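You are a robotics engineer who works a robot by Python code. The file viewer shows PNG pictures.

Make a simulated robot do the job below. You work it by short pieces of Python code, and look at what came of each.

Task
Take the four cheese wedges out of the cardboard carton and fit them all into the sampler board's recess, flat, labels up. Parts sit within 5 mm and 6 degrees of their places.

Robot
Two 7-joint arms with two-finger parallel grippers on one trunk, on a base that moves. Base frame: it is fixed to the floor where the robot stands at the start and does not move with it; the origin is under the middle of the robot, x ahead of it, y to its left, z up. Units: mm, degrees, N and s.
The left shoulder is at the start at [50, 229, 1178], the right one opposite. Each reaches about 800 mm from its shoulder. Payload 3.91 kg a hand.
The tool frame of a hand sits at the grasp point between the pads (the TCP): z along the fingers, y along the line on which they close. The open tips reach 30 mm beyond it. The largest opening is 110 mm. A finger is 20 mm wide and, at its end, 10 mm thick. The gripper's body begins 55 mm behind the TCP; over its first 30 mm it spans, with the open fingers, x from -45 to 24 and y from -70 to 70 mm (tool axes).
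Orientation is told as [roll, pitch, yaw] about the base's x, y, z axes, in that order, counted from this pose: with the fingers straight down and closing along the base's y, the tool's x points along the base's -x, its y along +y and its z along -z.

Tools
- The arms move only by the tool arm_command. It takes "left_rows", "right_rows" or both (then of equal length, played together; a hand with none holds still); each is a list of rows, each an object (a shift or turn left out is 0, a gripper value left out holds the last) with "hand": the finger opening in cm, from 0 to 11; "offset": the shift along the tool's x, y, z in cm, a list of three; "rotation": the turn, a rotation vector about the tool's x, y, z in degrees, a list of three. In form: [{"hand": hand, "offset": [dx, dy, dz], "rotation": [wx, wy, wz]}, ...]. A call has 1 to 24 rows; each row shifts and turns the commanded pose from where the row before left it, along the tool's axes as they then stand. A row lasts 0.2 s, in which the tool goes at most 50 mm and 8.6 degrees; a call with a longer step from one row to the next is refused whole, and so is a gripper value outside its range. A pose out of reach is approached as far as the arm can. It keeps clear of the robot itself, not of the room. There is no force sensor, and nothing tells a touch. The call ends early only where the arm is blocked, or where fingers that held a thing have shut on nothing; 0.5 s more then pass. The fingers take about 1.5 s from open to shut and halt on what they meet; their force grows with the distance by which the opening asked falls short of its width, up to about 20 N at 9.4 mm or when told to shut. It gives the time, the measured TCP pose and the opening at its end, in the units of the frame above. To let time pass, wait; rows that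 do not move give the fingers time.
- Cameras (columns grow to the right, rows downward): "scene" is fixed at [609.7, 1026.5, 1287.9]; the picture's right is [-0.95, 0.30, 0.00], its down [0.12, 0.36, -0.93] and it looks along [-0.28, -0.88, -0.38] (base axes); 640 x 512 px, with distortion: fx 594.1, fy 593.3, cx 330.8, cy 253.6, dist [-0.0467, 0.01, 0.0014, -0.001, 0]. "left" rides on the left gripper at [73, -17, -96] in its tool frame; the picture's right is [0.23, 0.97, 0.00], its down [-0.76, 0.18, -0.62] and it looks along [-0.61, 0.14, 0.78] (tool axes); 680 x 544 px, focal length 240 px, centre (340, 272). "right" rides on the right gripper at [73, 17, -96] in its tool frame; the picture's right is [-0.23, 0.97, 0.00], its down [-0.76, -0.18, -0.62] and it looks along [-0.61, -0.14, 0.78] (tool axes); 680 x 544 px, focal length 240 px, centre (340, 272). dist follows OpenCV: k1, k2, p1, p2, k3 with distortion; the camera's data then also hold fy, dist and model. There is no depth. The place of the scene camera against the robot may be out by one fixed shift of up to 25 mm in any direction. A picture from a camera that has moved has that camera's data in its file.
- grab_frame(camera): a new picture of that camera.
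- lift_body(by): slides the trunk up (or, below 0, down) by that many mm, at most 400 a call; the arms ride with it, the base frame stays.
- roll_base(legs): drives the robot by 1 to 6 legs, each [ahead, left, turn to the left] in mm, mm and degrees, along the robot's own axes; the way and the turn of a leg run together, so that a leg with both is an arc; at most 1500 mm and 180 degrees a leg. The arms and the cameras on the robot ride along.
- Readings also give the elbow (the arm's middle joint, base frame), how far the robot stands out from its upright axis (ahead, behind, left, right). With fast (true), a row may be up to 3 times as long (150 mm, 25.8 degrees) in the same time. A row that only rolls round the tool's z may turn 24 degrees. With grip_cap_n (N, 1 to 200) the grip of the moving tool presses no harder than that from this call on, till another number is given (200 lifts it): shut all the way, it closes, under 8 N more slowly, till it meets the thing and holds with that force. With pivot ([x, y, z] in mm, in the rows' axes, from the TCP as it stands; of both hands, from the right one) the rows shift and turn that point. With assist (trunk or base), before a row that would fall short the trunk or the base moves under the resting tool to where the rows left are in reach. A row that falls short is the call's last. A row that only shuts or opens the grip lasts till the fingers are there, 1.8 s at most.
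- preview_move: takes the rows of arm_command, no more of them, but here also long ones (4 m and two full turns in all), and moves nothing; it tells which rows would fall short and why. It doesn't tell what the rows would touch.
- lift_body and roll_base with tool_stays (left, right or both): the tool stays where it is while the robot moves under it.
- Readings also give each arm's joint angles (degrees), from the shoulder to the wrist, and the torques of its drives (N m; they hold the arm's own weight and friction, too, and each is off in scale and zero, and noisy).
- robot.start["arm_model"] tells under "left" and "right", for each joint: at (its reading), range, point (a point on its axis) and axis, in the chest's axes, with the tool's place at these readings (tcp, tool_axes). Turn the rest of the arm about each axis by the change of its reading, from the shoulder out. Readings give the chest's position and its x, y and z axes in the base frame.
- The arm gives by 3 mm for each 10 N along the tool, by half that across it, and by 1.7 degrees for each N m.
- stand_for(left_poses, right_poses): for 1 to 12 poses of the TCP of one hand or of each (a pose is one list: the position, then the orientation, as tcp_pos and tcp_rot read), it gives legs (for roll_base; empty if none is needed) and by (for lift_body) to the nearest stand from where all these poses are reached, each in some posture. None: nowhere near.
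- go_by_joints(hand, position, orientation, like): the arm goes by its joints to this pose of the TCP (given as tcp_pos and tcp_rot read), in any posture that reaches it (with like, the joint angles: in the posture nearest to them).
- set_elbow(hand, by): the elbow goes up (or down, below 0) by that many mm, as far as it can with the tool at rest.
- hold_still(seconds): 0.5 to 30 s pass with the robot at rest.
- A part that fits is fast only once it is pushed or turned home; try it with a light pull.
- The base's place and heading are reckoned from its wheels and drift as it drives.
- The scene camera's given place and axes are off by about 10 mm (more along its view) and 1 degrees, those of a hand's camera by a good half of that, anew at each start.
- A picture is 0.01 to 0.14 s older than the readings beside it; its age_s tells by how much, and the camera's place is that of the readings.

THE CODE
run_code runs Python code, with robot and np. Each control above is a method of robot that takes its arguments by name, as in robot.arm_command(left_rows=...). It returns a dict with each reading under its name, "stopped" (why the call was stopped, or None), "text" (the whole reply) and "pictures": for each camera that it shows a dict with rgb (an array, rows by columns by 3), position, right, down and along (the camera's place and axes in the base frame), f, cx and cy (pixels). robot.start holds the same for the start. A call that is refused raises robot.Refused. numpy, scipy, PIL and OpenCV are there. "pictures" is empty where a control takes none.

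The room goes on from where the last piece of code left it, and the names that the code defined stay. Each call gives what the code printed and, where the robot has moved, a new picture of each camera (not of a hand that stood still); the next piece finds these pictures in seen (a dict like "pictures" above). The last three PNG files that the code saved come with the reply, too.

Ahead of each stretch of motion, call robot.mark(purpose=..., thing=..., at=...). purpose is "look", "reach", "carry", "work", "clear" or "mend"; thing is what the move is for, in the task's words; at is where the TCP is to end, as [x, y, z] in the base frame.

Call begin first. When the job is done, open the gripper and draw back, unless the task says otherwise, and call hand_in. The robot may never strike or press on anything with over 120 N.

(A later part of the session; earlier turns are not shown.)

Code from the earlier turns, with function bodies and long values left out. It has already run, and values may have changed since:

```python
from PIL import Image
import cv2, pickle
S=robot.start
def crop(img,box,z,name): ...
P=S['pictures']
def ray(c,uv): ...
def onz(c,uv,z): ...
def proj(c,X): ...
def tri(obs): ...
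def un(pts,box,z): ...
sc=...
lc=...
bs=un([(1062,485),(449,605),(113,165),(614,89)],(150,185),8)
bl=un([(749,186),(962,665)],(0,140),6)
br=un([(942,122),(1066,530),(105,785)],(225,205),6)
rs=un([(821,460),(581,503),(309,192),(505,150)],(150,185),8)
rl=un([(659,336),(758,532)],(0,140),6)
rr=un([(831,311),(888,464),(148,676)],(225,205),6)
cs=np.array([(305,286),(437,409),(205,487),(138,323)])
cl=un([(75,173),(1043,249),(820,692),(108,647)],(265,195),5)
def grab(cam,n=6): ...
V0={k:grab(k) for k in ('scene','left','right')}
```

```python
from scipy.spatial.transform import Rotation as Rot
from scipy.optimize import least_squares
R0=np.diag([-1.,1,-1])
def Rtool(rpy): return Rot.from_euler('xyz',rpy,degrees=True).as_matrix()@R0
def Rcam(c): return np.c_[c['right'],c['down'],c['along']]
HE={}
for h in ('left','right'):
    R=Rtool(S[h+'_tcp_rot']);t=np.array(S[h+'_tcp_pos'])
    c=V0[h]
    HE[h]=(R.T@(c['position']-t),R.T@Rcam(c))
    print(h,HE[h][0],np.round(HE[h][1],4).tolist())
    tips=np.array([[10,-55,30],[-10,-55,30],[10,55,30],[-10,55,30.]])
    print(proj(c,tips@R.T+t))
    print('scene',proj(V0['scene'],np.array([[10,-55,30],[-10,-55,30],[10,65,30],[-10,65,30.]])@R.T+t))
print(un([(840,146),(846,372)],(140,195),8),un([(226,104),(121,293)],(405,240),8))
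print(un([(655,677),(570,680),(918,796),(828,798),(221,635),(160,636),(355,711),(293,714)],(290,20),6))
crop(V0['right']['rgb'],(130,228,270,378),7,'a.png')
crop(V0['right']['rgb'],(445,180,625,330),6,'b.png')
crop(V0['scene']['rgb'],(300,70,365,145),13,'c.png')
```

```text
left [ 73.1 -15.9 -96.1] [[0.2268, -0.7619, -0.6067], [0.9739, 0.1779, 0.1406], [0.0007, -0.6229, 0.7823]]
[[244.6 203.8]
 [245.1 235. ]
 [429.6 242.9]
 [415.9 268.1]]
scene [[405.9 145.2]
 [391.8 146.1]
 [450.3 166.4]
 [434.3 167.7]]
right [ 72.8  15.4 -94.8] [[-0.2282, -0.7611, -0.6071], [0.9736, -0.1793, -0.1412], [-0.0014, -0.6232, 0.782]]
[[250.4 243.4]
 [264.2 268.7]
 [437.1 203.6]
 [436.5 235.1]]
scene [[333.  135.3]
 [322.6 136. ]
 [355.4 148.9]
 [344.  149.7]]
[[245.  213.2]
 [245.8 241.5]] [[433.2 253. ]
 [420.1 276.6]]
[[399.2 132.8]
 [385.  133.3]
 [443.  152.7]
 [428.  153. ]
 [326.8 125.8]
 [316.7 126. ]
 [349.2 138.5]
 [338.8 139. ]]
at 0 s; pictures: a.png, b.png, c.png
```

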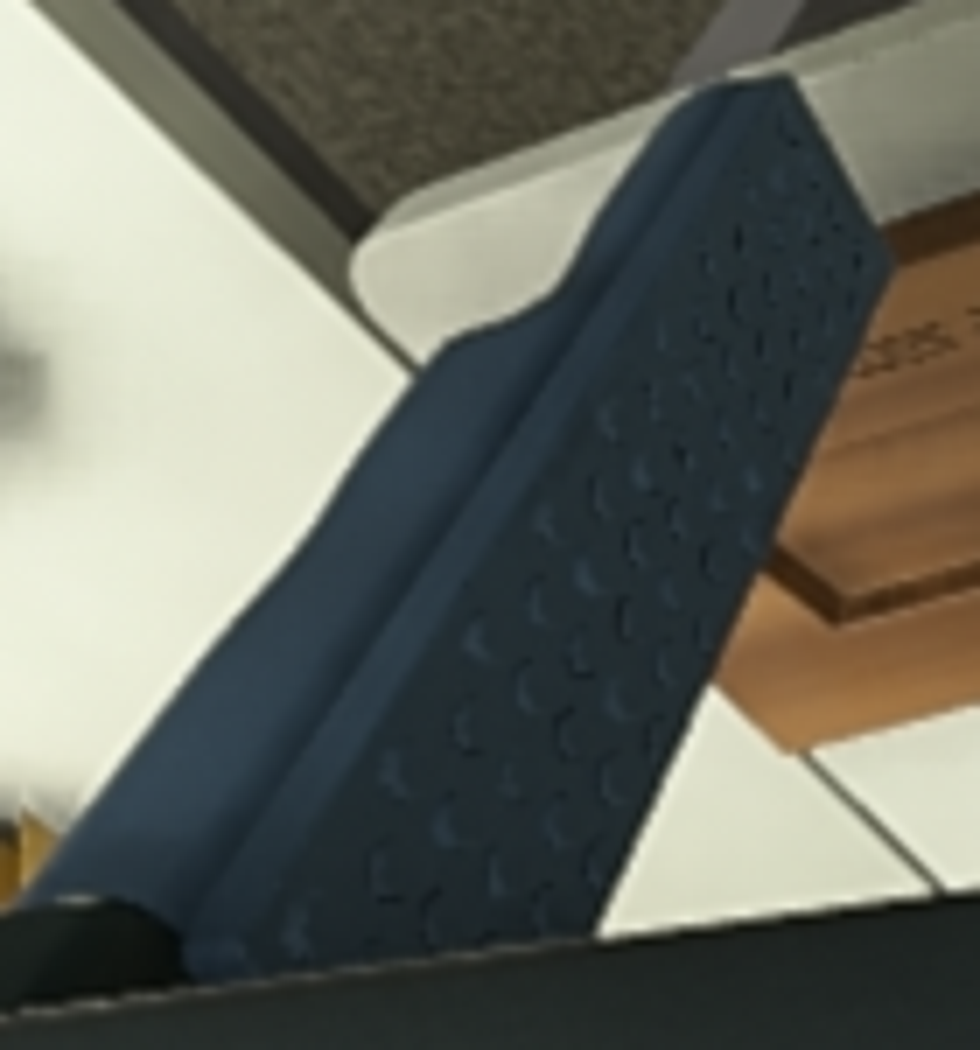

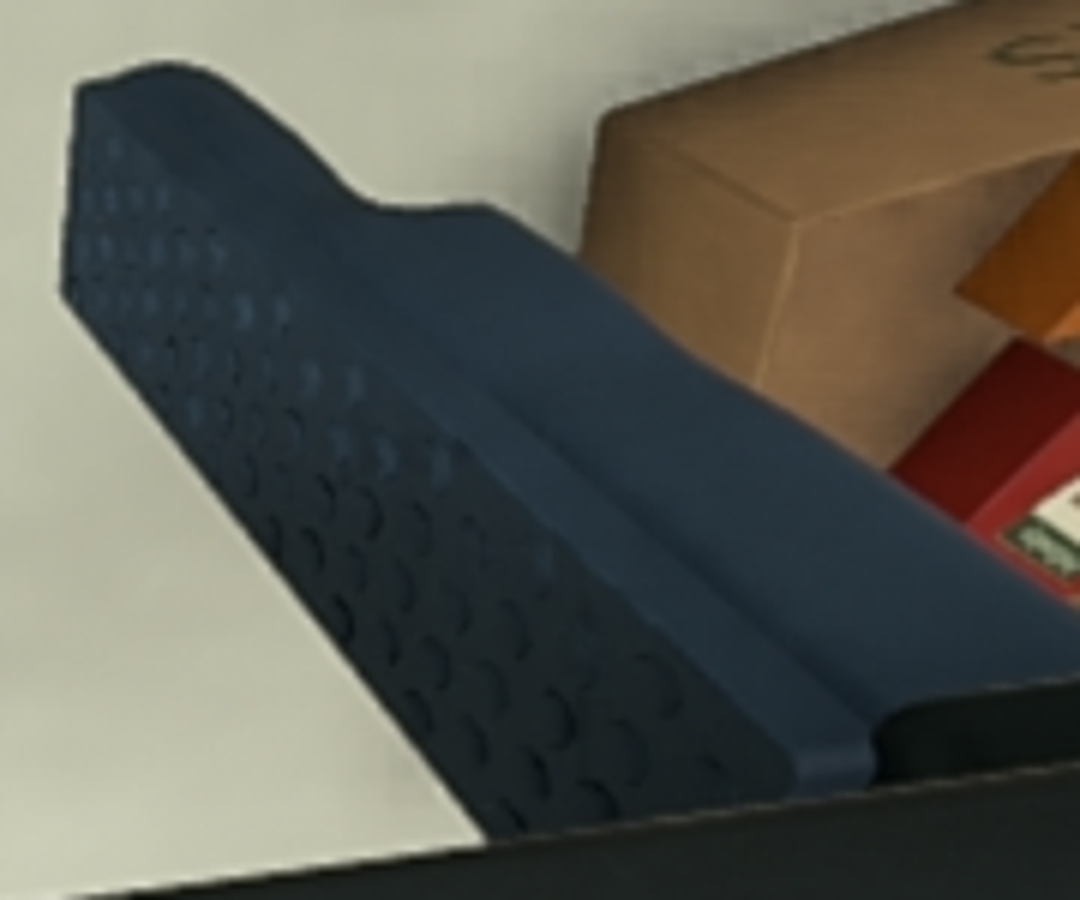

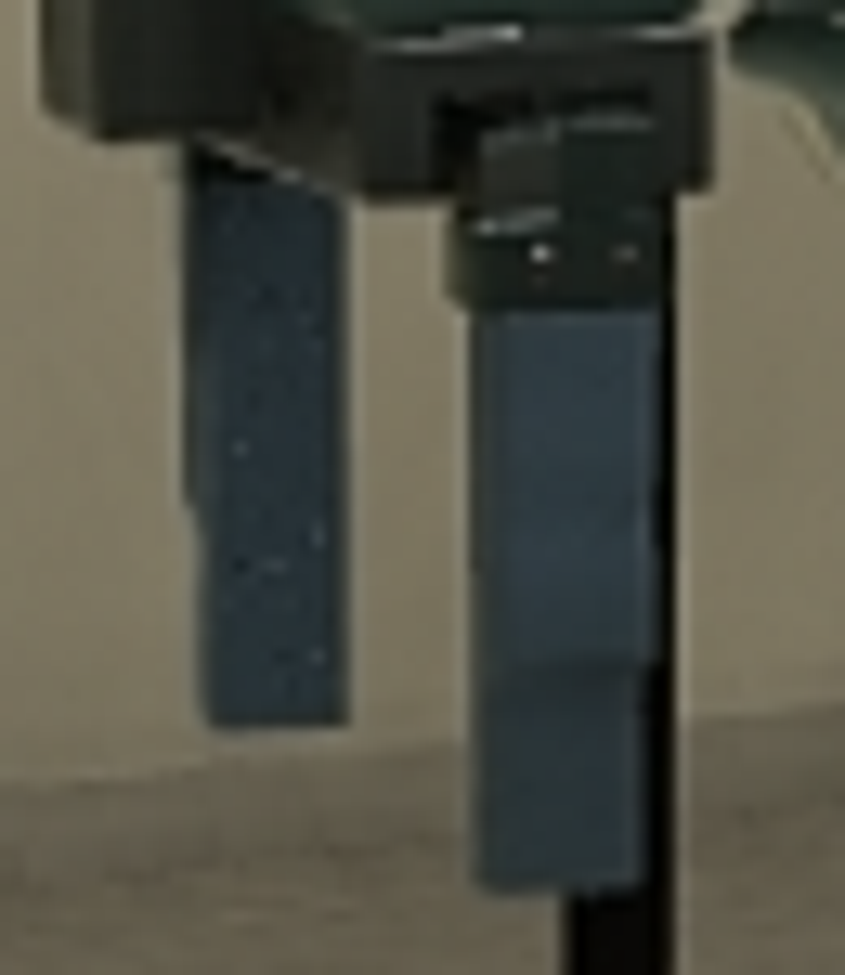

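```python
def rz(a):
    a=np.radians(a);return np.array([[np.cos(a),-np.sin(a),0],[np.sin(a),np.cos(a),0],[0,0,1]])
WN=['orange','red','yellow','green']
# wedge frame: origin mid of the long edge shifted to mid-width; u along long edge, long edge at v=-w/2; verts CCW: 0,1 long edge ; 2,3 short edge
def wpoly(p,k):
    L,a0,a1=p[k+'_s'];w=p['w'][0]
    return np.array([[-L/2,-w/2,0],[L/2,-w/2,0],[L/2-w/np.tan(np.radians(a1)),w/2,0],[-L/2+w/np.tan(np.radians(a0)),w/2,0]])
order={'red':[2,1,0,3],'orange':[0,3,2,1],'yellow':[0,3,2,1],'green':[1,0,3,2]}
par={};pri={}
def addp(k,v,s): par[k]=np.array(v,float).ravel();pri[k]=(par[k].copy(),np.ones(len(par[k]))*np.array(s,float))
addp('scene',[0]*6,[15,15,25,1,1,1]);addp('left',[0]*6,[6,6,12,.6,.6,.6]);addp('right',[0]*6,[6,6,12,.6,.6,.6])
addp('fs',[1,1,1],0.002)
addp('tip',[10,0,30],[.5,.5,.5])
addp('w',[52],10);addp('h',[25],10);addp('zt',[868],50);addp('cth',[3],1.)
for k in WN:
    X=onz(P['left'],lc[k],900)[order[k]]
    e=X[1]-X[0];yaw=np.degrees(np.arctan2(e[1],e[0]));c=(X[0]+X[1])/2+rz(yaw)@[0,26,0]
    addp(k+'_p0',[c[0],c[1],yaw],50)
    ang=lambda a,b:np.degrees(np.arccos(a@b/np.linalg.norm(a)/np.linalg.norm(b)))
    addp(k+'_s',[np.linalg.norm(e),ang(e,X[3]-X[0]),ang(-e,X[2]-X[1])],20)
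addp('board_p0',[481,-75,8.5],50);addp('board_s',[140,340,22],30)
addp('rec',[-28,28,126,126,-126,-126,10],20) # xn,xf, y left near, y left far, y right far, y right near, depth
addp('cart_p0',[503,480,8.7],50);addp('cart_s',[228,305,58],30)
def toolpose(p,v,h):
    R,t=v['tool'][h]
    k=v.get('dpose',{}).get(h)
    if k: R=Rot.from_rotvec(np.radians(p[k][3:])).as_matrix()@R; t=t+p[k][:3]
    b=v.get('dbase')
    if b: Q=rz(p[b][2]);R=Q@R;t=Q@t+[p[b][0],p[b][1],0]
    return R,t
def camof(p,v):
    n=v['cam'];d=p[n];c={k:V0[n][k] for k in ('f','cx','cy','fy','dist') if k in V0[n]}
    s=p['fs'][['scene','left','right'].index(n)];c['f']=c['f']*s
    if 'fy' in c:c['fy']=c['fy']*s
    if n=='scene': t,R=V0[n]['position'],Rot.from_matrix(Rcam(V0[n])).as_matrix()
    else:
        Rt,tt=toolpose(p,v,n);t=tt+Rt@HE[n][0];R=Rt@Rot.from_matrix(HE[n][1]).as_matrix()
    t=t+R@d[:3];R=R@Rot.from_rotvec(np.radians(d[3:])).as_matrix()
    c.update(position=t,right=R[:,0],down=R[:,1],along=R[:,2]);return c
def geom(p,v):
    G={};zt=p['zt'][0];st=v['state']
    def place(X,q,z): return X@rz(q[2]).T+[q[0],q[1],z]
    def rect(a,b): return np.array([[-a/2,b/2,0],[a/2,b/2,0],[a/2,-b/2,0],[-a/2,-b/2,0]])
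    a,b,hb=p['board_s'];q=p[st['board']]
    G['board']=np.r_[place(rect(a,b),q,zt+hb),place(rect(a,b),q,zt)]
    r=p['rec'];X=np.array([[r[0],r[2],0],[r[1],r[3],0],[r[1],r[4],0],[r[0],r[5],0]])
    G['rec']=np.r_[place(X,q,zt+hb),place(X,q,zt+hb-r[6])]
    a,b,hc=p['cart_s'];q=p[st['cart']];th=p['cth'][0]
    G['cart']=np.r_[place(rect(a,b),q,zt+hc),place(rect(a,b),q,zt)]
    G['cin']=np.r_[place(rect(a-2*th,b-2*th),q,zt+hc),place(rect(a-2*th,b-2*th),q,zt+th)]
    H=p['h'][0]
    for k in WN:
        kind,key=st[k];X=wpoly(p,k)
        if kind=='hand':
            R,t=toolpose(p,v,'left');q=p[key]
            Y=np.r_[X,X-[0,0,H]]@(Rot.from_rotvec(np.radians([q[4],q[5],0])).as_matrix()@rz(q[2])).T+[q[0],q[1],q[3]]
            G[k]=Y@(R@R0).T+t
        else:
            z=zt+th if kind=='cart' else zt+hb-r[6]
            G[k]=np.r_[place(X,p[key],z+H),place(X,p[key],z)]
    for h in ('left','right'):
        R,t=toolpose(p,v,h);x,dy,z=p['tip'];y=v['open'][h]/2+dy
        for s,nm in ((-1,'m'),(1,'p')):
            X=np.array([[x,s*y,z],[-x,s*y,z],[-x,s*(y+10),z],[x,s*(y+10),z]])
            G[h+nm]=np.r_[X,X-[0,0,75]]@R.T+t
    return G
def mkview(pic,cam,read,state,**kw):
    v=dict(cam=cam,img=pic.get('avg',pic['rgb'].astype(np.float32)),state=dict(state),pts=[],edges=[],
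      tool={h:(Rtool(read[h+'_tcp_rot']),np.array(read[h+'_tcp_pos'],float)) for h in ('left','right')},
      open={h:read[h+'_gripper_width'] for h in ('left','right')});v.update(kw);return v
state={'board':'board_p0','cart':'cart_p0',**{k:('cart',k+'_p0') for k in WN}}
views={k+'0':mkview(V0[k],k,S,state) for k in V0}
def addpts(v,obj,idx,uv,s=.6):
    for i,u in zip(idx,uv): views[v]['pts'].append((obj,i,np.array(u,float),s))
for k in WN:
    addpts('scene0',k,range(4),sc[k][order[k]]);addpts('left0',k,range(4),lc[k][order[k]])
views['left0']['pts']=[x for x in views['left0']['pts'] if not(x[0]=='yellow' and x[1]==2)]
addpts('scene0','board',range(4),bs);addpts('left0','board',range(2),bl);addpts('right0','board',range(3),br)
addpts('scene0','rec',range(4),rs);addpts('left0','rec',range(2),rl);addpts('right0','rec',range(3),rr)
addpts('scene0','rec',[7],un([(505,190)],(150,185),8))
addpts('scene0','board',[4,5],un([(1065,589),(452,710)],(150,185),8));addpts('left0','board',[4,5],un([(815,157),(1008,622)],(0,140),6));addpts('right0','board',[4],un([(928,76)],(225,205),6))
addpts('scene0','cart',[3,0,1,2,4],un([(557,46),(951,416),(259,660),(50,158),(940,563)],(120,270),3));addpts('left0','cart',[3,0,1,2],cl)
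addpts('left0','cart',[7,4],un([(107,89),(972,159)],(265,195),5));addpts('right0','cart',[3,7],un([(328,466),(106,344)],(530,150),7),1.)
addpts('right0','orange',[0,4],un([(622,612),(517,548)],(530,150),7));addpts('right0','red',[1,0,5,3],un([(697,660),(905,820),(592,602),(650,908)],(530,150),7))
addpts('scene0','red',[4,5],un([(283,533),(516,275)],(180,330),6));addpts('scene0','orange',[5,6],un([(713,388),(954,316)],(180,330),6));addpts('scene0','yellow',[5],un([(668,658)],(180,330),6))
addpts('left0','leftm',[0,1],un([(840,146),(846,372)],(140,195),8));addpts('left0','leftp',[0,1],un([(226,104),(121,293)],(405,240),8))
addpts('right0','rightm',[0,1],un([(790,71),(895,266)],(130,228),7));addpts('right0','rightp',[0,1],un([(76,86),(59,294)],(445,180),6))
addpts('scene0','leftm',[0,1],un([(321,798),(165,806)],(370,60),11));addpts('scene0','leftp',[3,2],un([(806,1017),(632,1027)],(370,60),11),1.)
addpts('scene0','rightm',[0,1],un([(349,724),(220,730)],(300,70),13));addpts('scene0','rightp',[3,2],un([(643,889),(500,897)],(300,70),13),1.)
def vres(p,v):
    c=camof(p,v);G=geom(p,v);out=[np.zeros(0)]
    if v['pts']:
        X=np.array([G[o][i] for o,i,_,_ in v['pts']]);U=np.array([x[2] for x in v['pts']]);s=np.array([x[3] for x in v['pts']])
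        out.append(((proj(c,X)-U)/s[:,None]).ravel())
    if v['edges']:
        A=np.array([G[e[0]][e[1]] for e in v['edges']])-c['position'];B=np.array([G[e[0]][e[2]] for e in v['edges']])-c['position']
        n=np.cross(A,B)@Rcam(c);n/=np.linalg.norm(n[:,:2],axis=1,keepdims=True)
        d=ray(c,np.array([e[3] for e in v['edges']]))@Rcam(c);d/=d[:,2:]
        out.append((n*d).sum(1)*c['f']/np.array([e[4] for e in v['edges']]))
    return np.concatenate(out)
class Track(dict):
    def __getitem__(s,k): s.used.add(k);return dict.__getitem__(s,k)
def solve(keys=None,vs=None,iters=6,show=True):
    global SD
    keys=keys or list(par);vs=[views[k] for k in (vs or views)]
    ix={};n=0
    for k in keys: ix[k]=np.arange(n,n+len(par[k]));n+=len(par[k])
    for it in range(iters):
        Hs=np.zeros((n,n));g=np.zeros(n);allr=[]
        for v in vs:
            t=Track(par);t.used=set();r=vres(t,v)
            if not len(r): continue
            J=np.zeros((len(r),n))
            for k in t.used&set(keys):
                for j in range(len(par[k])):
                    q=dict(par);q[k]=par[k].copy();q[k][j]+=1e-4;J[:,ix[k][j]]=(vres(q,v)-r)/1e-4
            w=1/(1+(r/2)**2) if np.median(abs(r))<2 else np.ones(len(r))
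            Hs+=J.T@(J*w[:,None]);g+=J.T@(w*r);allr.append(r)
        for k in keys: Hs[ix[k],ix[k]]+=1/pri[k][1]**2;g[ix[k]]+=(par[k]-pri[k][0])/pri[k][1]**2
        d=-np.linalg.solve(Hs,g)
        for k in keys: par[k]=par[k]+d[ix[k]]
        if abs(d).max()<.01:break
    sd=np.sqrt(np.diag(np.linalg.inv(Hs)));SD={k:sd[ix[k]] for k in keys}
    if show:
        print('rms',[round(float(np.sqrt(np.mean(r**2))),2) for r in allr])
        for k in (keys if show is True else show): print(k,np.round(par[k],3 if k=='fs' else 2).tolist(),'+-',np.round(SD[k],2).tolist())
solve(iters=12)
```

```text
rms [0.51, 0.54, 2.85]
scene [5.86, 6.96, 4.56, -0.57, 0.14, 0.49] +- [2.34, 1.56, 5.18, 0.09, 0.14, 0.11]
left [-1.12, -4.2, 1.26, 0.43, -0.06, -0.48] +- [0.47, 0.54, 1.02, 0.15, 0.14, 0.1]
right [-3.48, 1.37, 16.2, 0.25, 0.47, -0.42] +- [0.41, 0.53, 0.92, 0.15, 0.15, 0.09]
fs [1.0, 1.0, 1.0] +- [0.0, 0.0, 0.0]
tip [9.51, 0.63, 29.96] +- [0.13, 0.32, 0.5]
w [52.34] +- [0.44]
h [24.93] +- [0.42]
zt [862.01] +- [1.63]
cth [3.64] +- [0.6]
orange_p0 [445.47, 438.93, 98.23] +- [1.33, 1.23, 0.57]
orange_s [70.6, 61.25, 89.92] +- [0.93, 0.93, 1.11]
red_p0 [542.3, 445.3, -130.66] +- [1.86, 1.23, 0.37]
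red_s [87.51, 61.7, 68.41] +- [0.91, 0.86, 1.05]
yellow_p0 [440.55, 549.09, 29.96] +- [1.48, 1.69, 0.53]
yellow_s [92.14, 51.9, 68.93] +- [1.13, 0.8, 0.96]
green_p0 [558.24, 568.97, -79.65] +- [2.16, 1.85, 0.52]
green_s [83.91, 50.91, 78.93] +- [1.12, 0.73, 1.26]
board_p0 [479.16, -71.39, 8.42] +- [1.19, 1.5, 0.16]
board_s [138.31, 327.8, 25.03] +- [0.88, 2.24, 0.68]
rec [-27.93, 27.62, 123.8, 123.39, -118.32, -128.94, 11.43] +- [0.64, 0.65, 1.2, 1.21, 1.52, 3.35, 1.71]
cart_p0 [499.28, 480.0, 8.57] +- [1.68, 1.37, 0.14]
cart_s [227.17, 306.93, 57.75] +- [1.58, 1.76, 0.7]
at 0 s; pictures: none, as the robot has not moved
```

```python
from scipy.ndimage import map_coordinates
from PIL import ImageDraw
FACES=[(0,1,2,3),(4,5,6,7),(0,1,5,4),(1,2,6,5),(2,3,7,6),(3,0,4,7)]
TOP=[(0,1),(1,2),(2,3),(3,0)];BOT=[(4,5),(5,6),(6,7),(7,4)];VER=[(0,4),(1,5),(2,6),(3,7)]
def planes(X,grow):
    c=X.mean(0);o=[]
    for f in FACES:
        n=np.cross(X[f[2]]-X[f[0]],X[f[3]]-X[f[1]]);n/=np.linalg.norm(n)
        if n@(X[f[0]]-c)<0:n=-n
        o.append(np.r_[n,n@X[f[0]]+grow])
    return np.array(o)
def hit(pl,C,X):
    D=X-C;den=D@pl[:,:3].T;num=pl[:,3]-pl[:,:3]@C
    t=num/np.where(abs(den)<1e-9,1e-9,den)
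    t0=np.where(den<0,t,0).max(1);t1=np.where(den>=0,t,1).min(1)
    return (np.maximum(t0,0)<np.minimum(t1,1))
def box(x0,x1,y0,y1,z0,z1): return np.array([[x,y,z] for z in (z0,z1) for x,y in((x0,y0),(x1,y0),(x1,y1),(x0,y1))],float)
def solids(p,v,G):
    o=[(k,G[k]) for k in WN]
    for i,j in TOP:
        o.append(('cart',np.array([G['cart'][i],G['cart'][j],G['cin'][j],G['cin'][i],G['cart'][i+4],G['cart'][j+4],G['cin'][j+4]-[0,0,p['cth'][0]],G['cin'][i+4]-[0,0,p['cth'][0]]])))
        T=np.array([G['board'][i],G['board'][j],G['rec'][j],G['rec'][i]]);o.append(('board',np.r_[T,T-[0,0,p['board_s'][2]]]))
    for h in ('left','right'):
        R,t=toolpose(p,v,h);y=v['open'][h]/2+p['tip'][1]
        for s,nm in((-1,'m'),(1,'p')):
            o.append((h+nm,G[h+nm]));o.append((h+nm,box(-9,9,s*(y+2),s*(y+17),-45,6)@R.T+t));o.append(('x',box(-13,13,s*(y+2),s*(y+22),-60,-40)@R.T+t))
        o.append(('x',box(-45,25,-75,75,-85,-53)@R.T+t))
        if v['cam']!=h:o.append(('x',box(-50,90,-75,75,-260,-85)@R.T+t))
    return o
OWN={'cin':'cart','rec':'board'}
def visible(sol,c,obj,X,margin=2.5):
    ok=np.ones(len(X),bool)
    for nm,Y in sol:
        g=-.15 if nm==OWN.get(obj,obj) else margin*np.linalg.norm(Y.mean(0)-c['position'])/c['f']
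        if margin==0:g=-.15
        ok&=~hit(planes(Y,g),c['position'],X)
    uv=proj(c,X);W,H=(640,512) if 'dist' in c else (680,544)
    ok&=((X-c['position'])@c['along']>20)&(uv[:,0]>5)&(uv[:,0]<W-5)&(uv[:,1]>5)&(uv[:,1]<H-5)
    return ok
def edgelist(v):
    L=[(k,e) for k in WN for e in TOP+VER+(BOT if v['state'][k][0]!='rec' else [])]+[('board',e) for e in TOP+VER+BOT]+[('rec',e) for e in TOP+BOT]+[('cart',e) for e in TOP+VER+BOT]
    if v['cam']!='scene':L+=[(v['cam']+s,e) for s in 'mp' for e in [(0,1),(1,5)]]
    return [x for x in L if x[0] not in v.get('skip',())]
def findedges(name,rng=2.5,step=5,sig=.35,margin=2.5):
    v=views[name];c=camof(par,v);G=geom(par,v);sol=solids(par,v,G);v['edges']=[]
    im=v['img']
    for obj,(i,j) in edgelist(v):
        A,B=G[obj][i],G[obj][j]
        if obj=='cart' and (i,j) in TOP: # only rims seen against the table
            n=np.cross(B-A,[0,0,1]);n*=np.sign(n@(A-G[obj].mean(0)))
            if n@(c['position']-A)>0: continue
        s=np.linspace(0,1,400);X=A+s[:,None]*(B-A);fr=(X-c['position'])@c['along']>20
        if fr.sum()<5:continue
        X=X[fr];uv=proj(c,X);d=np.r_[0,np.cumsum(np.linalg.norm(np.diff(uv,axis=0),axis=1))]
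        if d[-1]<9:continue
        st=step*(2.5 if obj in('cart',) else 1.5 if obj=='board' else 1)
        ds=np.linspace(4,d[-1]-4,max(2,min(300,int((d[-1]-8)/st)+1)));X=np.array([np.interp(ds,d,X[:,k]) for k in range(3)]).T
        X=X[visible(sol,c,obj,X,margin)]
        for x in X:
            u=proj(c,x)[0];t=proj(c,x+(B-A)*1e-3)[0]-u;t/=np.linalg.norm(t);n=np.array([-t[1],t[0]])
            a=np.arange(-rng-1,rng+1.01,.25);b=np.arange(-2,2.1,1)
            Q=u+a[:,None,None]*n+b[None,:,None]*t-.5
            pr=np.stack([map_coordinates(im[...,k],[Q[...,1],Q[...,0]],order=1).mean(1) for k in range(3)],1)
            g=np.linalg.norm(pr[4:]-pr[:-4],axis=1);aa=a[2:-2];m=np.argmax(g*np.exp(-aa**2/(2*(rng*1.2)**2)))
            while 0<m<len(g)-1 and max(g[m-1],g[m+1])>g[m]: m+=1 if g[m+1]>g[m-1] else -1
            if m<2 or m>len(g)-3 or g[m]<7:continue
            w=np.clip(g-g[m]*.55,0,None)*(abs(aa-aa[m])<1.3);off=(w*aa).sum()/w.sum()
            sg=sig*(2 if g[m]<14 else 1)*(2 if (i,j) in BOT or obj=='cart' else 1)
            v['edges'].append((obj,i,j,u+off*n,sg))
def overlay(name,bx,z,fn,dots=True,gain=1):
    v=views[name];c=camof(par,v);G=geom(par,v);sol=solids(par,v,G)
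    im=Image.fromarray(np.clip(v['img']*gain,0,255).astype(np.uint8)).crop(bx).resize(((bx[2]-bx[0])*z,(bx[3]-bx[1])*z),Image.BICUBIC);d=ImageDraw.Draw(im)
    for obj in G:
        for i,j in TOP+BOT+VER:
            X=G[obj][i]+np.linspace(0,1,80)[:,None]*(G[obj][j]-G[obj][i]);ok=visible(sol,c,obj,X,0);uv=(proj(c,X)-bx[:2])*z
            for k in range(79):
                if ok[k] and ok[k+1]:d.line([*uv[k],*uv[k+1]],fill=(0,255,255))
    if dots:
        for e in v['edges']:
            u=(e[3]-bx[:2])*z;d.ellipse([*(u-1.5),*(u+1.5)],fill=(255,0,255))
    im.save(fn)
for n,v in views.items():
    r=vres(par,v).reshape(-1,2);print([(x[:2],q) for x,q in zip(v['pts'],r) if abs(q).max()>3])
    v['pts']=[(x[0],x[1],x[2],x[3]*(1 if x[0][:4] in('left','righ') else 2)) for x,q in zip(v['pts'],r) if abs(q).max()<3]
for it in range(2):
    for n in views:findedges(n,rng=2)
    solve(show=it==1)
overlay('scene0',(125,180,450,512),4,'a.png');overlay('left0',(265,195,490,350),6,'b.png');overlay('right0',(225,205,415,345),6,'c.png')
```

```text
[]
[]
[(('red', 3), array([-16.6,   5.3]))]
rms [0.68, 0.5, 0.41]
scene [6.02, 8.11, 6.28, -0.49, 0.18, 0.29] +- [1.16, 0.91, 2.7, 0.05, 0.07, 0.06]
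left [-1.28, -3.79, 1.06, 0.64, -0.0, -0.43] +- [0.2, 0.38, 0.83, 0.07, 0.07, 0.04]
right [-3.53, 1.86, 15.79, 0.45, 0.5, -0.51] +- [0.2, 0.37, 0.72, 0.07, 0.08, 0.04]
fs [1.0, 1.0, 1.001] +- [0.0, 0.0, 0.0]
tip [9.57, 0.72, 29.96] +- [0.1, 0.23, 0.5]
w [52.58] +- [0.2]
h [25.66] +- [0.21]
zt [861.5] +- [0.92]
cth [3.24] +- [0.33]
orange_p0 [444.2, 438.62, 98.45] +- [0.67, 0.57, 0.24]
orange_s [71.07, 60.59, 89.48] +- [0.47, 0.48, 0.62]
red_p0 [540.66, 445.25, -130.55] +- [0.93, 0.59, 0.2]
red_s [87.32, 61.66, 69.23] +- [0.52, 0.43, 0.63]
yellow_p0 [439.25, 548.47, 30.03] +- [0.75, 0.8, 0.24]
yellow_s [91.88, 52.16, 69.07] +- [0.54, 0.43, 0.44]
green_p0 [557.03, 568.04, -80.0] +- [1.05, 0.88, 0.24]
green_s [82.45, 51.94, 78.31] +- [0.55, 0.45, 0.64]
board_p0 [478.18, -70.52, 8.51] +- [0.64, 0.74, 0.06]
board_s [138.69, 327.66, 25.52] +- [0.31, 1.09, 0.25]
rec [-28.1, 27.51, 123.66, 123.31, -119.46, -128.28, 10.37] +- [0.13, 0.13, 0.63, 0.64, 1.04, 1.87, 0.29]
cart_p0 [497.99, 480.26, 8.49] +- [0.85, 0.68, 0.09]
cart_s [227.46, 307.42, 57.63] +- [0.75, 1.0, 0.38]
at 0 s; pictures: a.png, b.png, c.png
```

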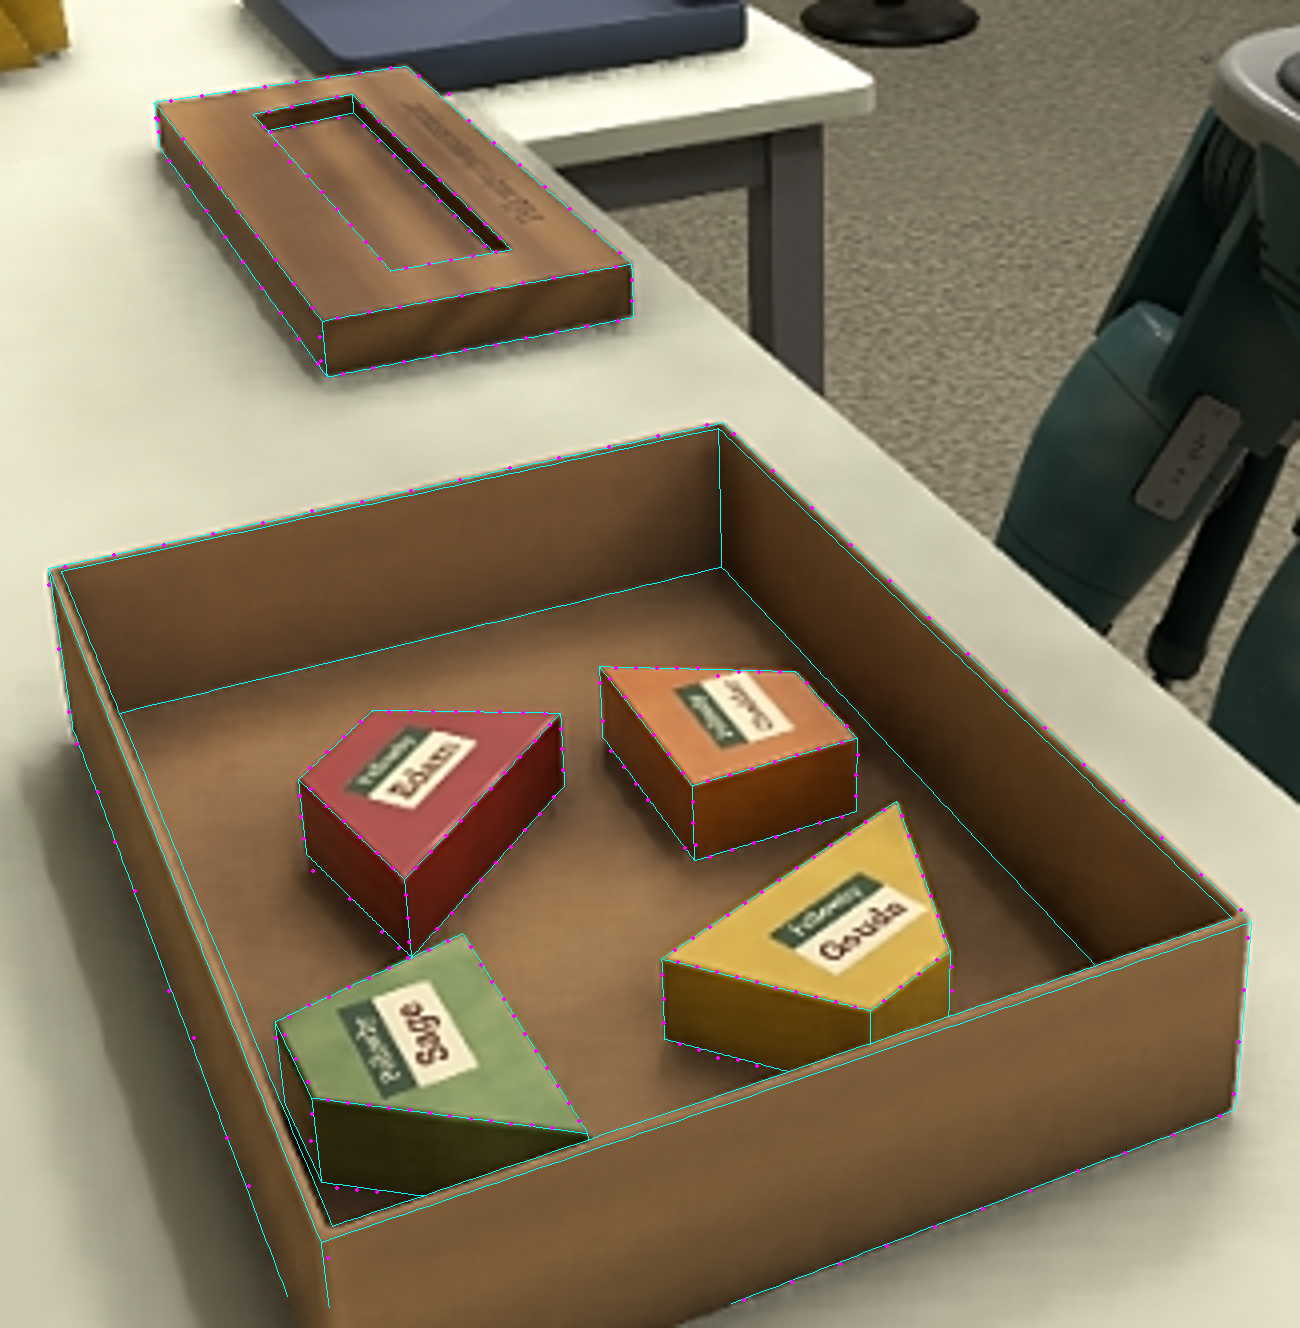

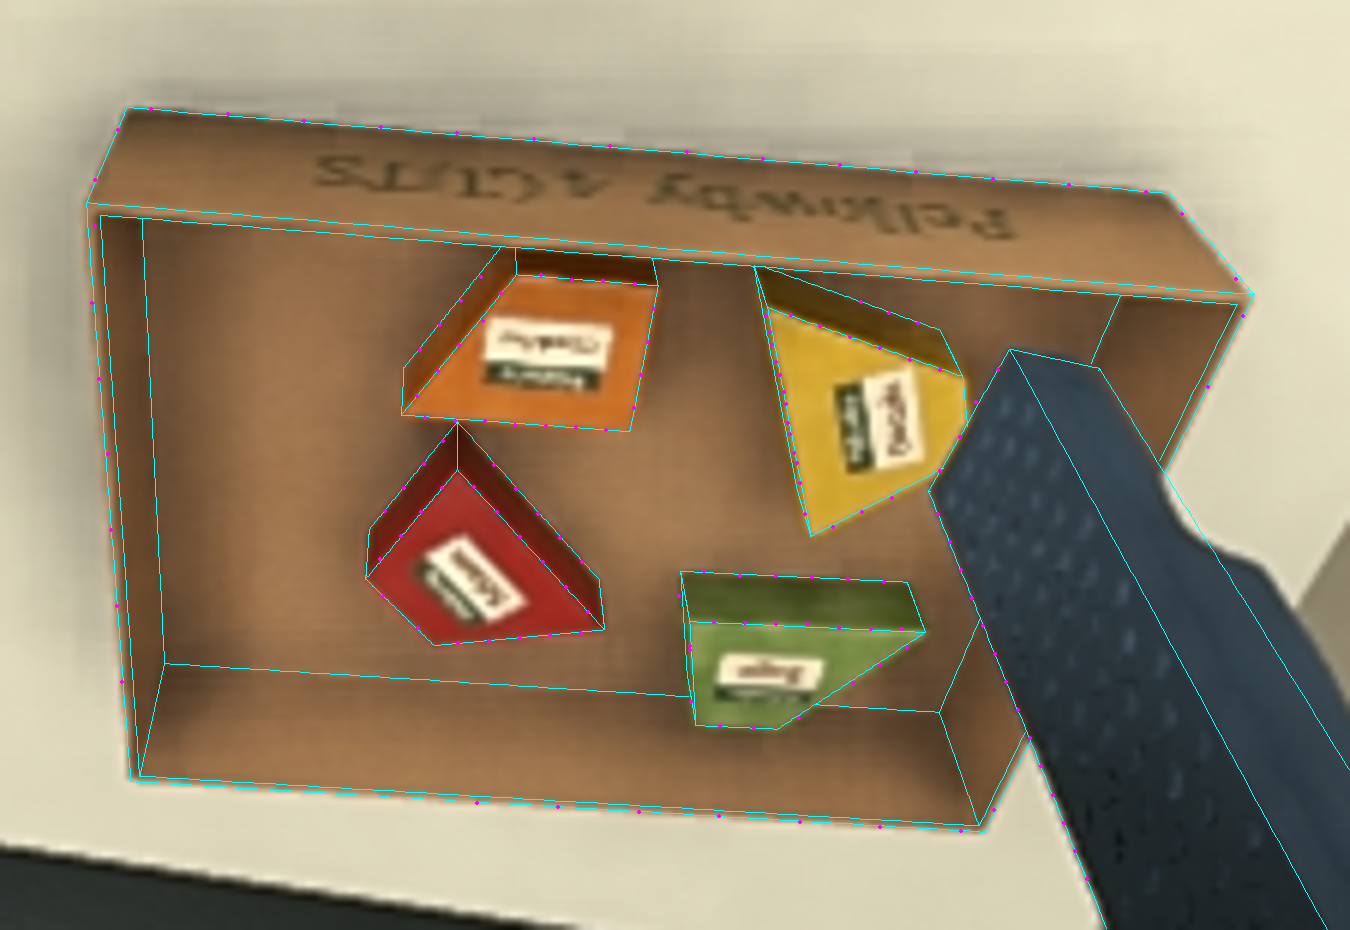

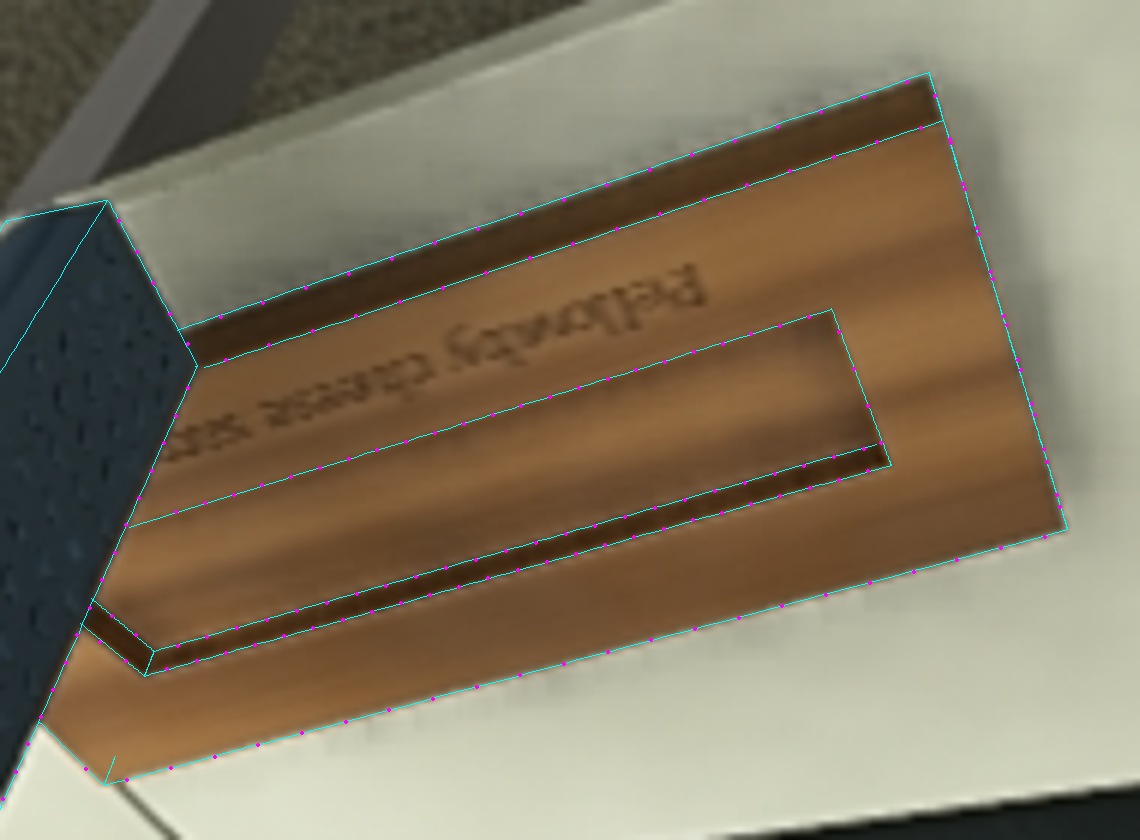

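```python
def targets(p=None,bq=None):
    p=p or par;r=p['rec'];q=p[state['board']] if bq is None else bq;xm=(r[0]+r[1])/2;yl=(r[2]+r[3])/2;yr=(r[4]+r[5])/2
    mids={k:((wpoly(p,k)[0,0]+wpoly(p,k)[3,0])/2,(wpoly(p,k)[1,0]+wpoly(p,k)[2,0])/2) for k in WN}
    an=np.radians([90,61.2,69.1,52,79]);free=yl-yr-sum(b-a for a,b in mids.values());g=free/(1/np.sin(an)).sum()
    y=yl;T={}
    for i,k in enumerate(WN):
        y-=g/np.sin(an[i]);a,b=mids[k]
        yc,yaw=(y-b,90) if i%2==0 else (y+a,-90)
        T[k]=np.r_[(rz(q[2])@[xm,yc,0])[:2]+q[:2],yaw+q[2]];y-=b-a
    return T,g
T,g=targets();print(T,g)
def ugrasp(k): X=wpoly(par,k);return (X[2,0]+X[3,0])/2
def centroid(X):
    x,y=X[:,0],X[:,1];c=x*np.roll(y,-1)-np.roll(x,-1)*y;return np.array([((x+np.roll(x,-1))*c).sum(),((y+np.roll(y,-1))*c).sum()])/(3*c.sum())
G=geom(par,views['left0'])
im=Image.new('RGB',(1500,800),'white');d=ImageDraw.Draw(im)
def dp(X,col,fill=None): d.polygon([((680-x[1])*1.55,(700-x[0])*1.55) for x in X],outline=col,fill=fill)
for k in ('board','rec','cart','cin'):dp(G[k][:4],'black')
for k in WN:
    for q in (par[k+'_p0'],T[k]):
        f=lambda X:X@rz(q[2]).T+[q[0],q[1],0]
        dp(f(wpoly(par,k)),k,k);u=ugrasp(k)
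        for s in(-1,1):
            dp(f(box(u-10,u+10,s*33,s*43,0,0)[:4]),'blue');dp(f(box(u-10,u+10,s*43,s*49,0,0)[:4]),'cyan')
    cq=par['cart_p0'];print(k,ugrasp(k),centroid(wpoly(par,k)),((G[k][:4]-[cq[0],cq[1],0])@rz(cq[2]))[:,:2].round(1).tolist())
print(par['cart_s']/2-par['cth'])
im.save('a.png')
cL=camof(par,views['left0']);cR=camof(par,views['right0']);cS=camof(par,views['scene0'])
print('table edge',onz(cL,[(0,127),(200,143),(535,177)],861.5),onz(cR,[(181,265),(400,181),(670,82),(0,97),(100,193)],861.5),onz(cS,[(343,200),(258,215)],861.5))
# finger profile from the right camera, on the plane x=+9.5 of the tool
R,t=views['right0']['tool']['right'];uv=un([(170,60),(230,82),(300,135),(370,203),(490,204),(580,258),(690,352),(890,470),(1075,602)],(445,180),6)
D=ray(cR,uv)@R;C=(cR['position']-t)@R;print(C+D*((9.3-C[0])/D[:,0])[:,None])
def tcp_for(k,q,z): return np.r_[(rz(q[2])@[ugrasp(k),0,0])[:2]+q[:2],z]
for base in (-81.5,98.5):
    poses=[]
    for k in WN:
        poses.append([*tcp_for(k,par[k+'_p0'],908),0,0,base+par[k+'_p0'][2]-T[k][2]]);poses.append([*tcp_for(k,T[k],920),0,0,base])
    print(np.array(poses));print(robot.stand_for(left_poses=np.array(poses).tolist())['text'])
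```

```text
{'orange': array([465.1,  14.8,  98.5]), 'red': array([472.9, -37. , -81.5]), 'yellow': array([ 483.4, -107.8,   98.5]), 'green': array([ 490.6, -155.8,  -81.5])} 1.8795912600002362
orange 14.579771271261265 [ 6.6 -2.4] [[-33.1, -68.8], [-33.0, 2.3], [-85.6, 1.8], [-85.7, -39.1]]
red 4.209132385973463 [ 1.8 -3.3] [[52.8, 7.5], [-13.2, -49.7], [36.3, -76.3], [65.8, -50.8]]
yellow 10.366897276513196 [ 4.3 -4.3] [[-81.1, 34.8], [4.4, 68.5], [-33.7, 110.1], [-62.4, 98.7]]
green 15.147749066018193 [ 6.4 -4. ] [[44.0, 118.6], [46.2, 36.2], [98.4, 48.4], [97.6, 78.8]]
[110.5 150.5  25.6]
table edge [[373.5 -90.4 861.5]
 [329.3 179.7 861.5]
 [257.4 683.  861.5]] [[ 399.8 -258.5  861.5]
 [ 339.2  113.7  861.5]
 [ 296.9  403.6  861.5]
 [ 151.7 -312.2  861.5]
 [ 266.  -291.8  861.5]] [[ 172.1 -212.2  861.5]
 [ 379.6 -170.4  861.5]]
[[  9.3  63.7  31.5]
 [  9.3  65.6  25.5]
 [  9.3  65.6  15.1]
 [  9.3  64.7   4.2]
 [  9.3  70.3   1.3]
 [  9.3  70.8  -6.4]
 [  9.3  69.8 -16.9]
 [  9.3  70.9 -28.2]
 [  9.3  70.7 -37.7]]
[[ 442.1  453.   908.     0.     0.   -81.6]
 [ 463.    29.2  920.     0.     0.   -81.5]
 [ 537.9  442.1  908.     0.     0.  -130.6]
 [ 473.5  -41.1  920.     0.     0.   -81.5]
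 [ 448.2  553.7  908.     0.     0.  -150. ]
 [ 481.9  -97.5  920.     0.     0.   -81.5]
 [ 559.7  553.1  908.     0.     0.   -80. ]
 [ 492.9 -170.8  920.     0.     0.   -81.5]]
legs: [[75.0, 0.0, 0.0], [0.0, 0.0, -15.0]]
by: 0.0
[[ 442.1  453.   908.     0.     0.    98.4]
 [ 463.    29.2  920.     0.     0.    98.5]
 [ 537.9  442.1  908.     0.     0.    49.4]
 [ 473.5  -41.1  920.     0.     0.    98.5]
 [ 448.2  553.7  908.     0.     0.    30. ]
 [ 481.9  -97.5  920.     0.     0.    98.5]
 [ 559.7  553.1  908.     0.     0.   100. ]
 [ 492.9 -170.8  920.     0.     0.    98.5]]
legs: [[75.0, 0.0, 0.0], [0.0, 0.0, -15.0]]
by: 0.0
at 0 s; pictures: scene, a.png
```

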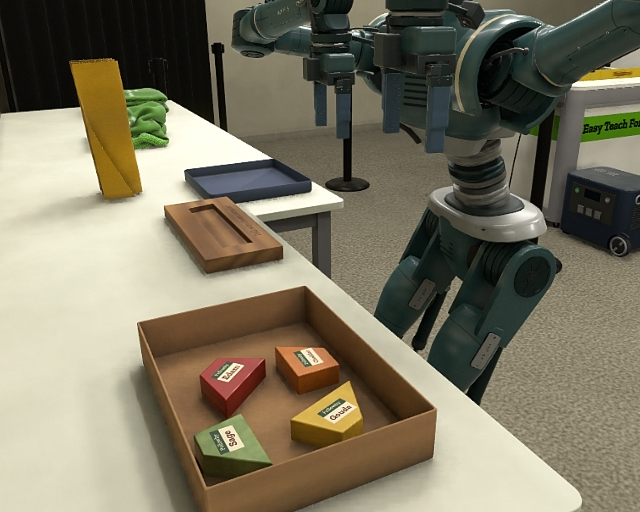

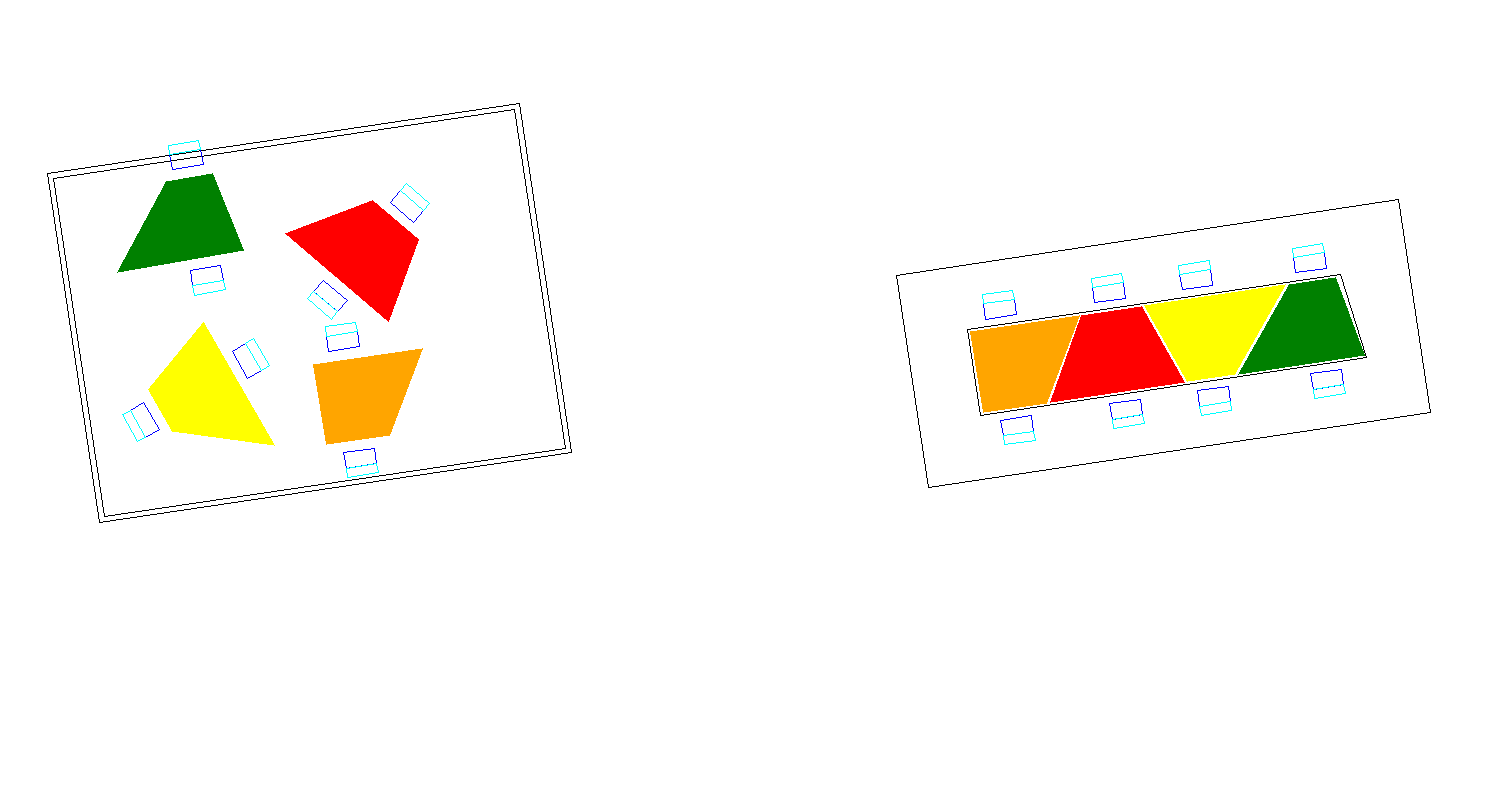

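```python
print('legs',onz(cR,[(222,97),(295,157),(502,68),(250,88),(375,55)],0),onz(cL,[(203,108),(405,130),(255,42)],0))
print('tray corner',tri([(cS,(256,190)),(cR,(127,283))]))
for z in (861,840,820): print(z,onz(cS,[(343,200),(258,215)],z),onz(cR,[(0,97),(100,193)],z))
print('bag',onz(cS,[(103,198),(142,194)],835))
for h in ('left','right'):
    m=S['arm_model'][h];R=Rot.from_matrix(np.array(m['tool_axes']).T).as_matrix();t=np.array(m['tcp'])+[0,0,1178]
    print(h,(R.T@(V0[h]['position']-t)).round(2).tolist(),(R.T@Rcam(V0[h])).round(4).tolist())
```

```text
legs [[ 159.7 -412.5    0. ]
 [ 434.1 -200.     0. ]
 [ 307.7  666.2    0. ]
 [ 157.4 -290.4    0. ]
 [ 167.5  202.1    0. ]] [[ 433.4 -198.6    0. ]
 [ 307.5  680.3    0. ]
 [ 170.    15.7    0. ]]
tray corner (array([ 370.8, -299.8,  897.9]), [np.float64(22.392527096243104), np.float64(22.39252709624307)])
861 [[ 171.6 -213.7  861. ]
 [ 379.3 -171.8  861. ]] [[ 151.6 -312.7  861. ]
 [ 266.1 -292.4  861. ]]
840 [[ 149.9 -276.1  840. ]
 [ 368.1 -232.1  840. ]] [[ 147.1 -336.3  840. ]
 [ 268.9 -314.7  840. ]]
820 [[ 129.2 -335.5  820. ]
 [ 357.3 -289.6  820. ]] [[ 142.9 -358.8  820. ]
 [ 271.6 -335.9  820. ]]
bag [[ 708.7 -502.5  835. ]
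 [ 613.8 -505.2  835. ]]
left [73.18, -16.63, -95.72] [[0.2258, -0.7619, -0.6071], [0.9741, 0.1767, 0.1406], [0.0001, -0.6233, 0.782]]
right [72.81, 16.28, -95.4] [[-0.2276, -0.7623, -0.6058], [0.9737, -0.1776, -0.1424], [0.0009, -0.6222, 0.7828]]
at 0 s; pictures: none, as the robot has not moved
```

```python
for h,s in (('left',1),('right',-1)):
    HE[h]=(np.array([73.0,-16.45*s,-95.55]),Rot.from_matrix([[.2267*s,-.7621,-.6065],[.9739,.1772*s,.1415*s],[0,-.6228,.7824]]).as_matrix())
def tool_from_cam(c,h):
    R=Rot.from_matrix(Rcam(c)).as_matrix()@HE[h][1].T;return R,c['position']-R@HE[h][0]
def rpy_of(R): return Rot.from_matrix(R@R0).as_euler('xyz',degrees=True)
for v in views.values():
    v['tool']={h:tool_from_cam(V0[h],h) for h in ('left','right')};v['dpose']={h:'dp0'+h for h in ('left','right')}
for h in ('left','right'):addp('dp0'+h,[0]*6,[.4,.4,.4,.07,.07,.07])
solve(show=False)
robot.mark(purpose='reach',thing='cheese wedges in the cardboard carton',at=[456,283,1156])
last=robot.roll_base(legs=[[75,0,-15]]);print(last['text'])
```

```text
time: 1.6
left_tcp_pos: [453.9, 283.3, 1157.3]
left_tcp_rot: [0.1, -0.1, -14.8]
left_gripper_width: 110.1
left_joint angles: [20.2, 114.6, 0.8, 121.8, 121.5, -95.6, 29.2]
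left_joint torques: [3.51, 7.56, 5.09, -3.03, 0.09, -0.02, 0.07]
left_elbow: [226.4, 480.7, 1303.9]
right_tcp_pos: [361.3, -37.8, 1105.5]
right_tcp_rot: [0.0, -0.1, -14.9]
right_gripper_width: 110.0
right_joint angles: [98.7, 5.2, -74.8, 110.5, 104.0, -101.7, 107.9]
right_joint torques: [11.23, 1.13, 4.8, -1.34, 0.03, 0.03, -0.06]
right_elbow: [360.3, -333.2, 1229.5]
trunk travel left (down, up): [-398.0, 105.0]
robot x, y, heading: [75.9, -10.1, -15.0]
stands out: [418.0, 295.0, 583.0, 301.0]
chest position: [73.8, -10.0, 1179.3]
chest axes: [[0.9663, -0.2573, -0.0003], [0.2573, 0.9663, 0.0001], [0.0003, -0.0001, 1.0]]
at 2 s; pictures: scene, right, left
```

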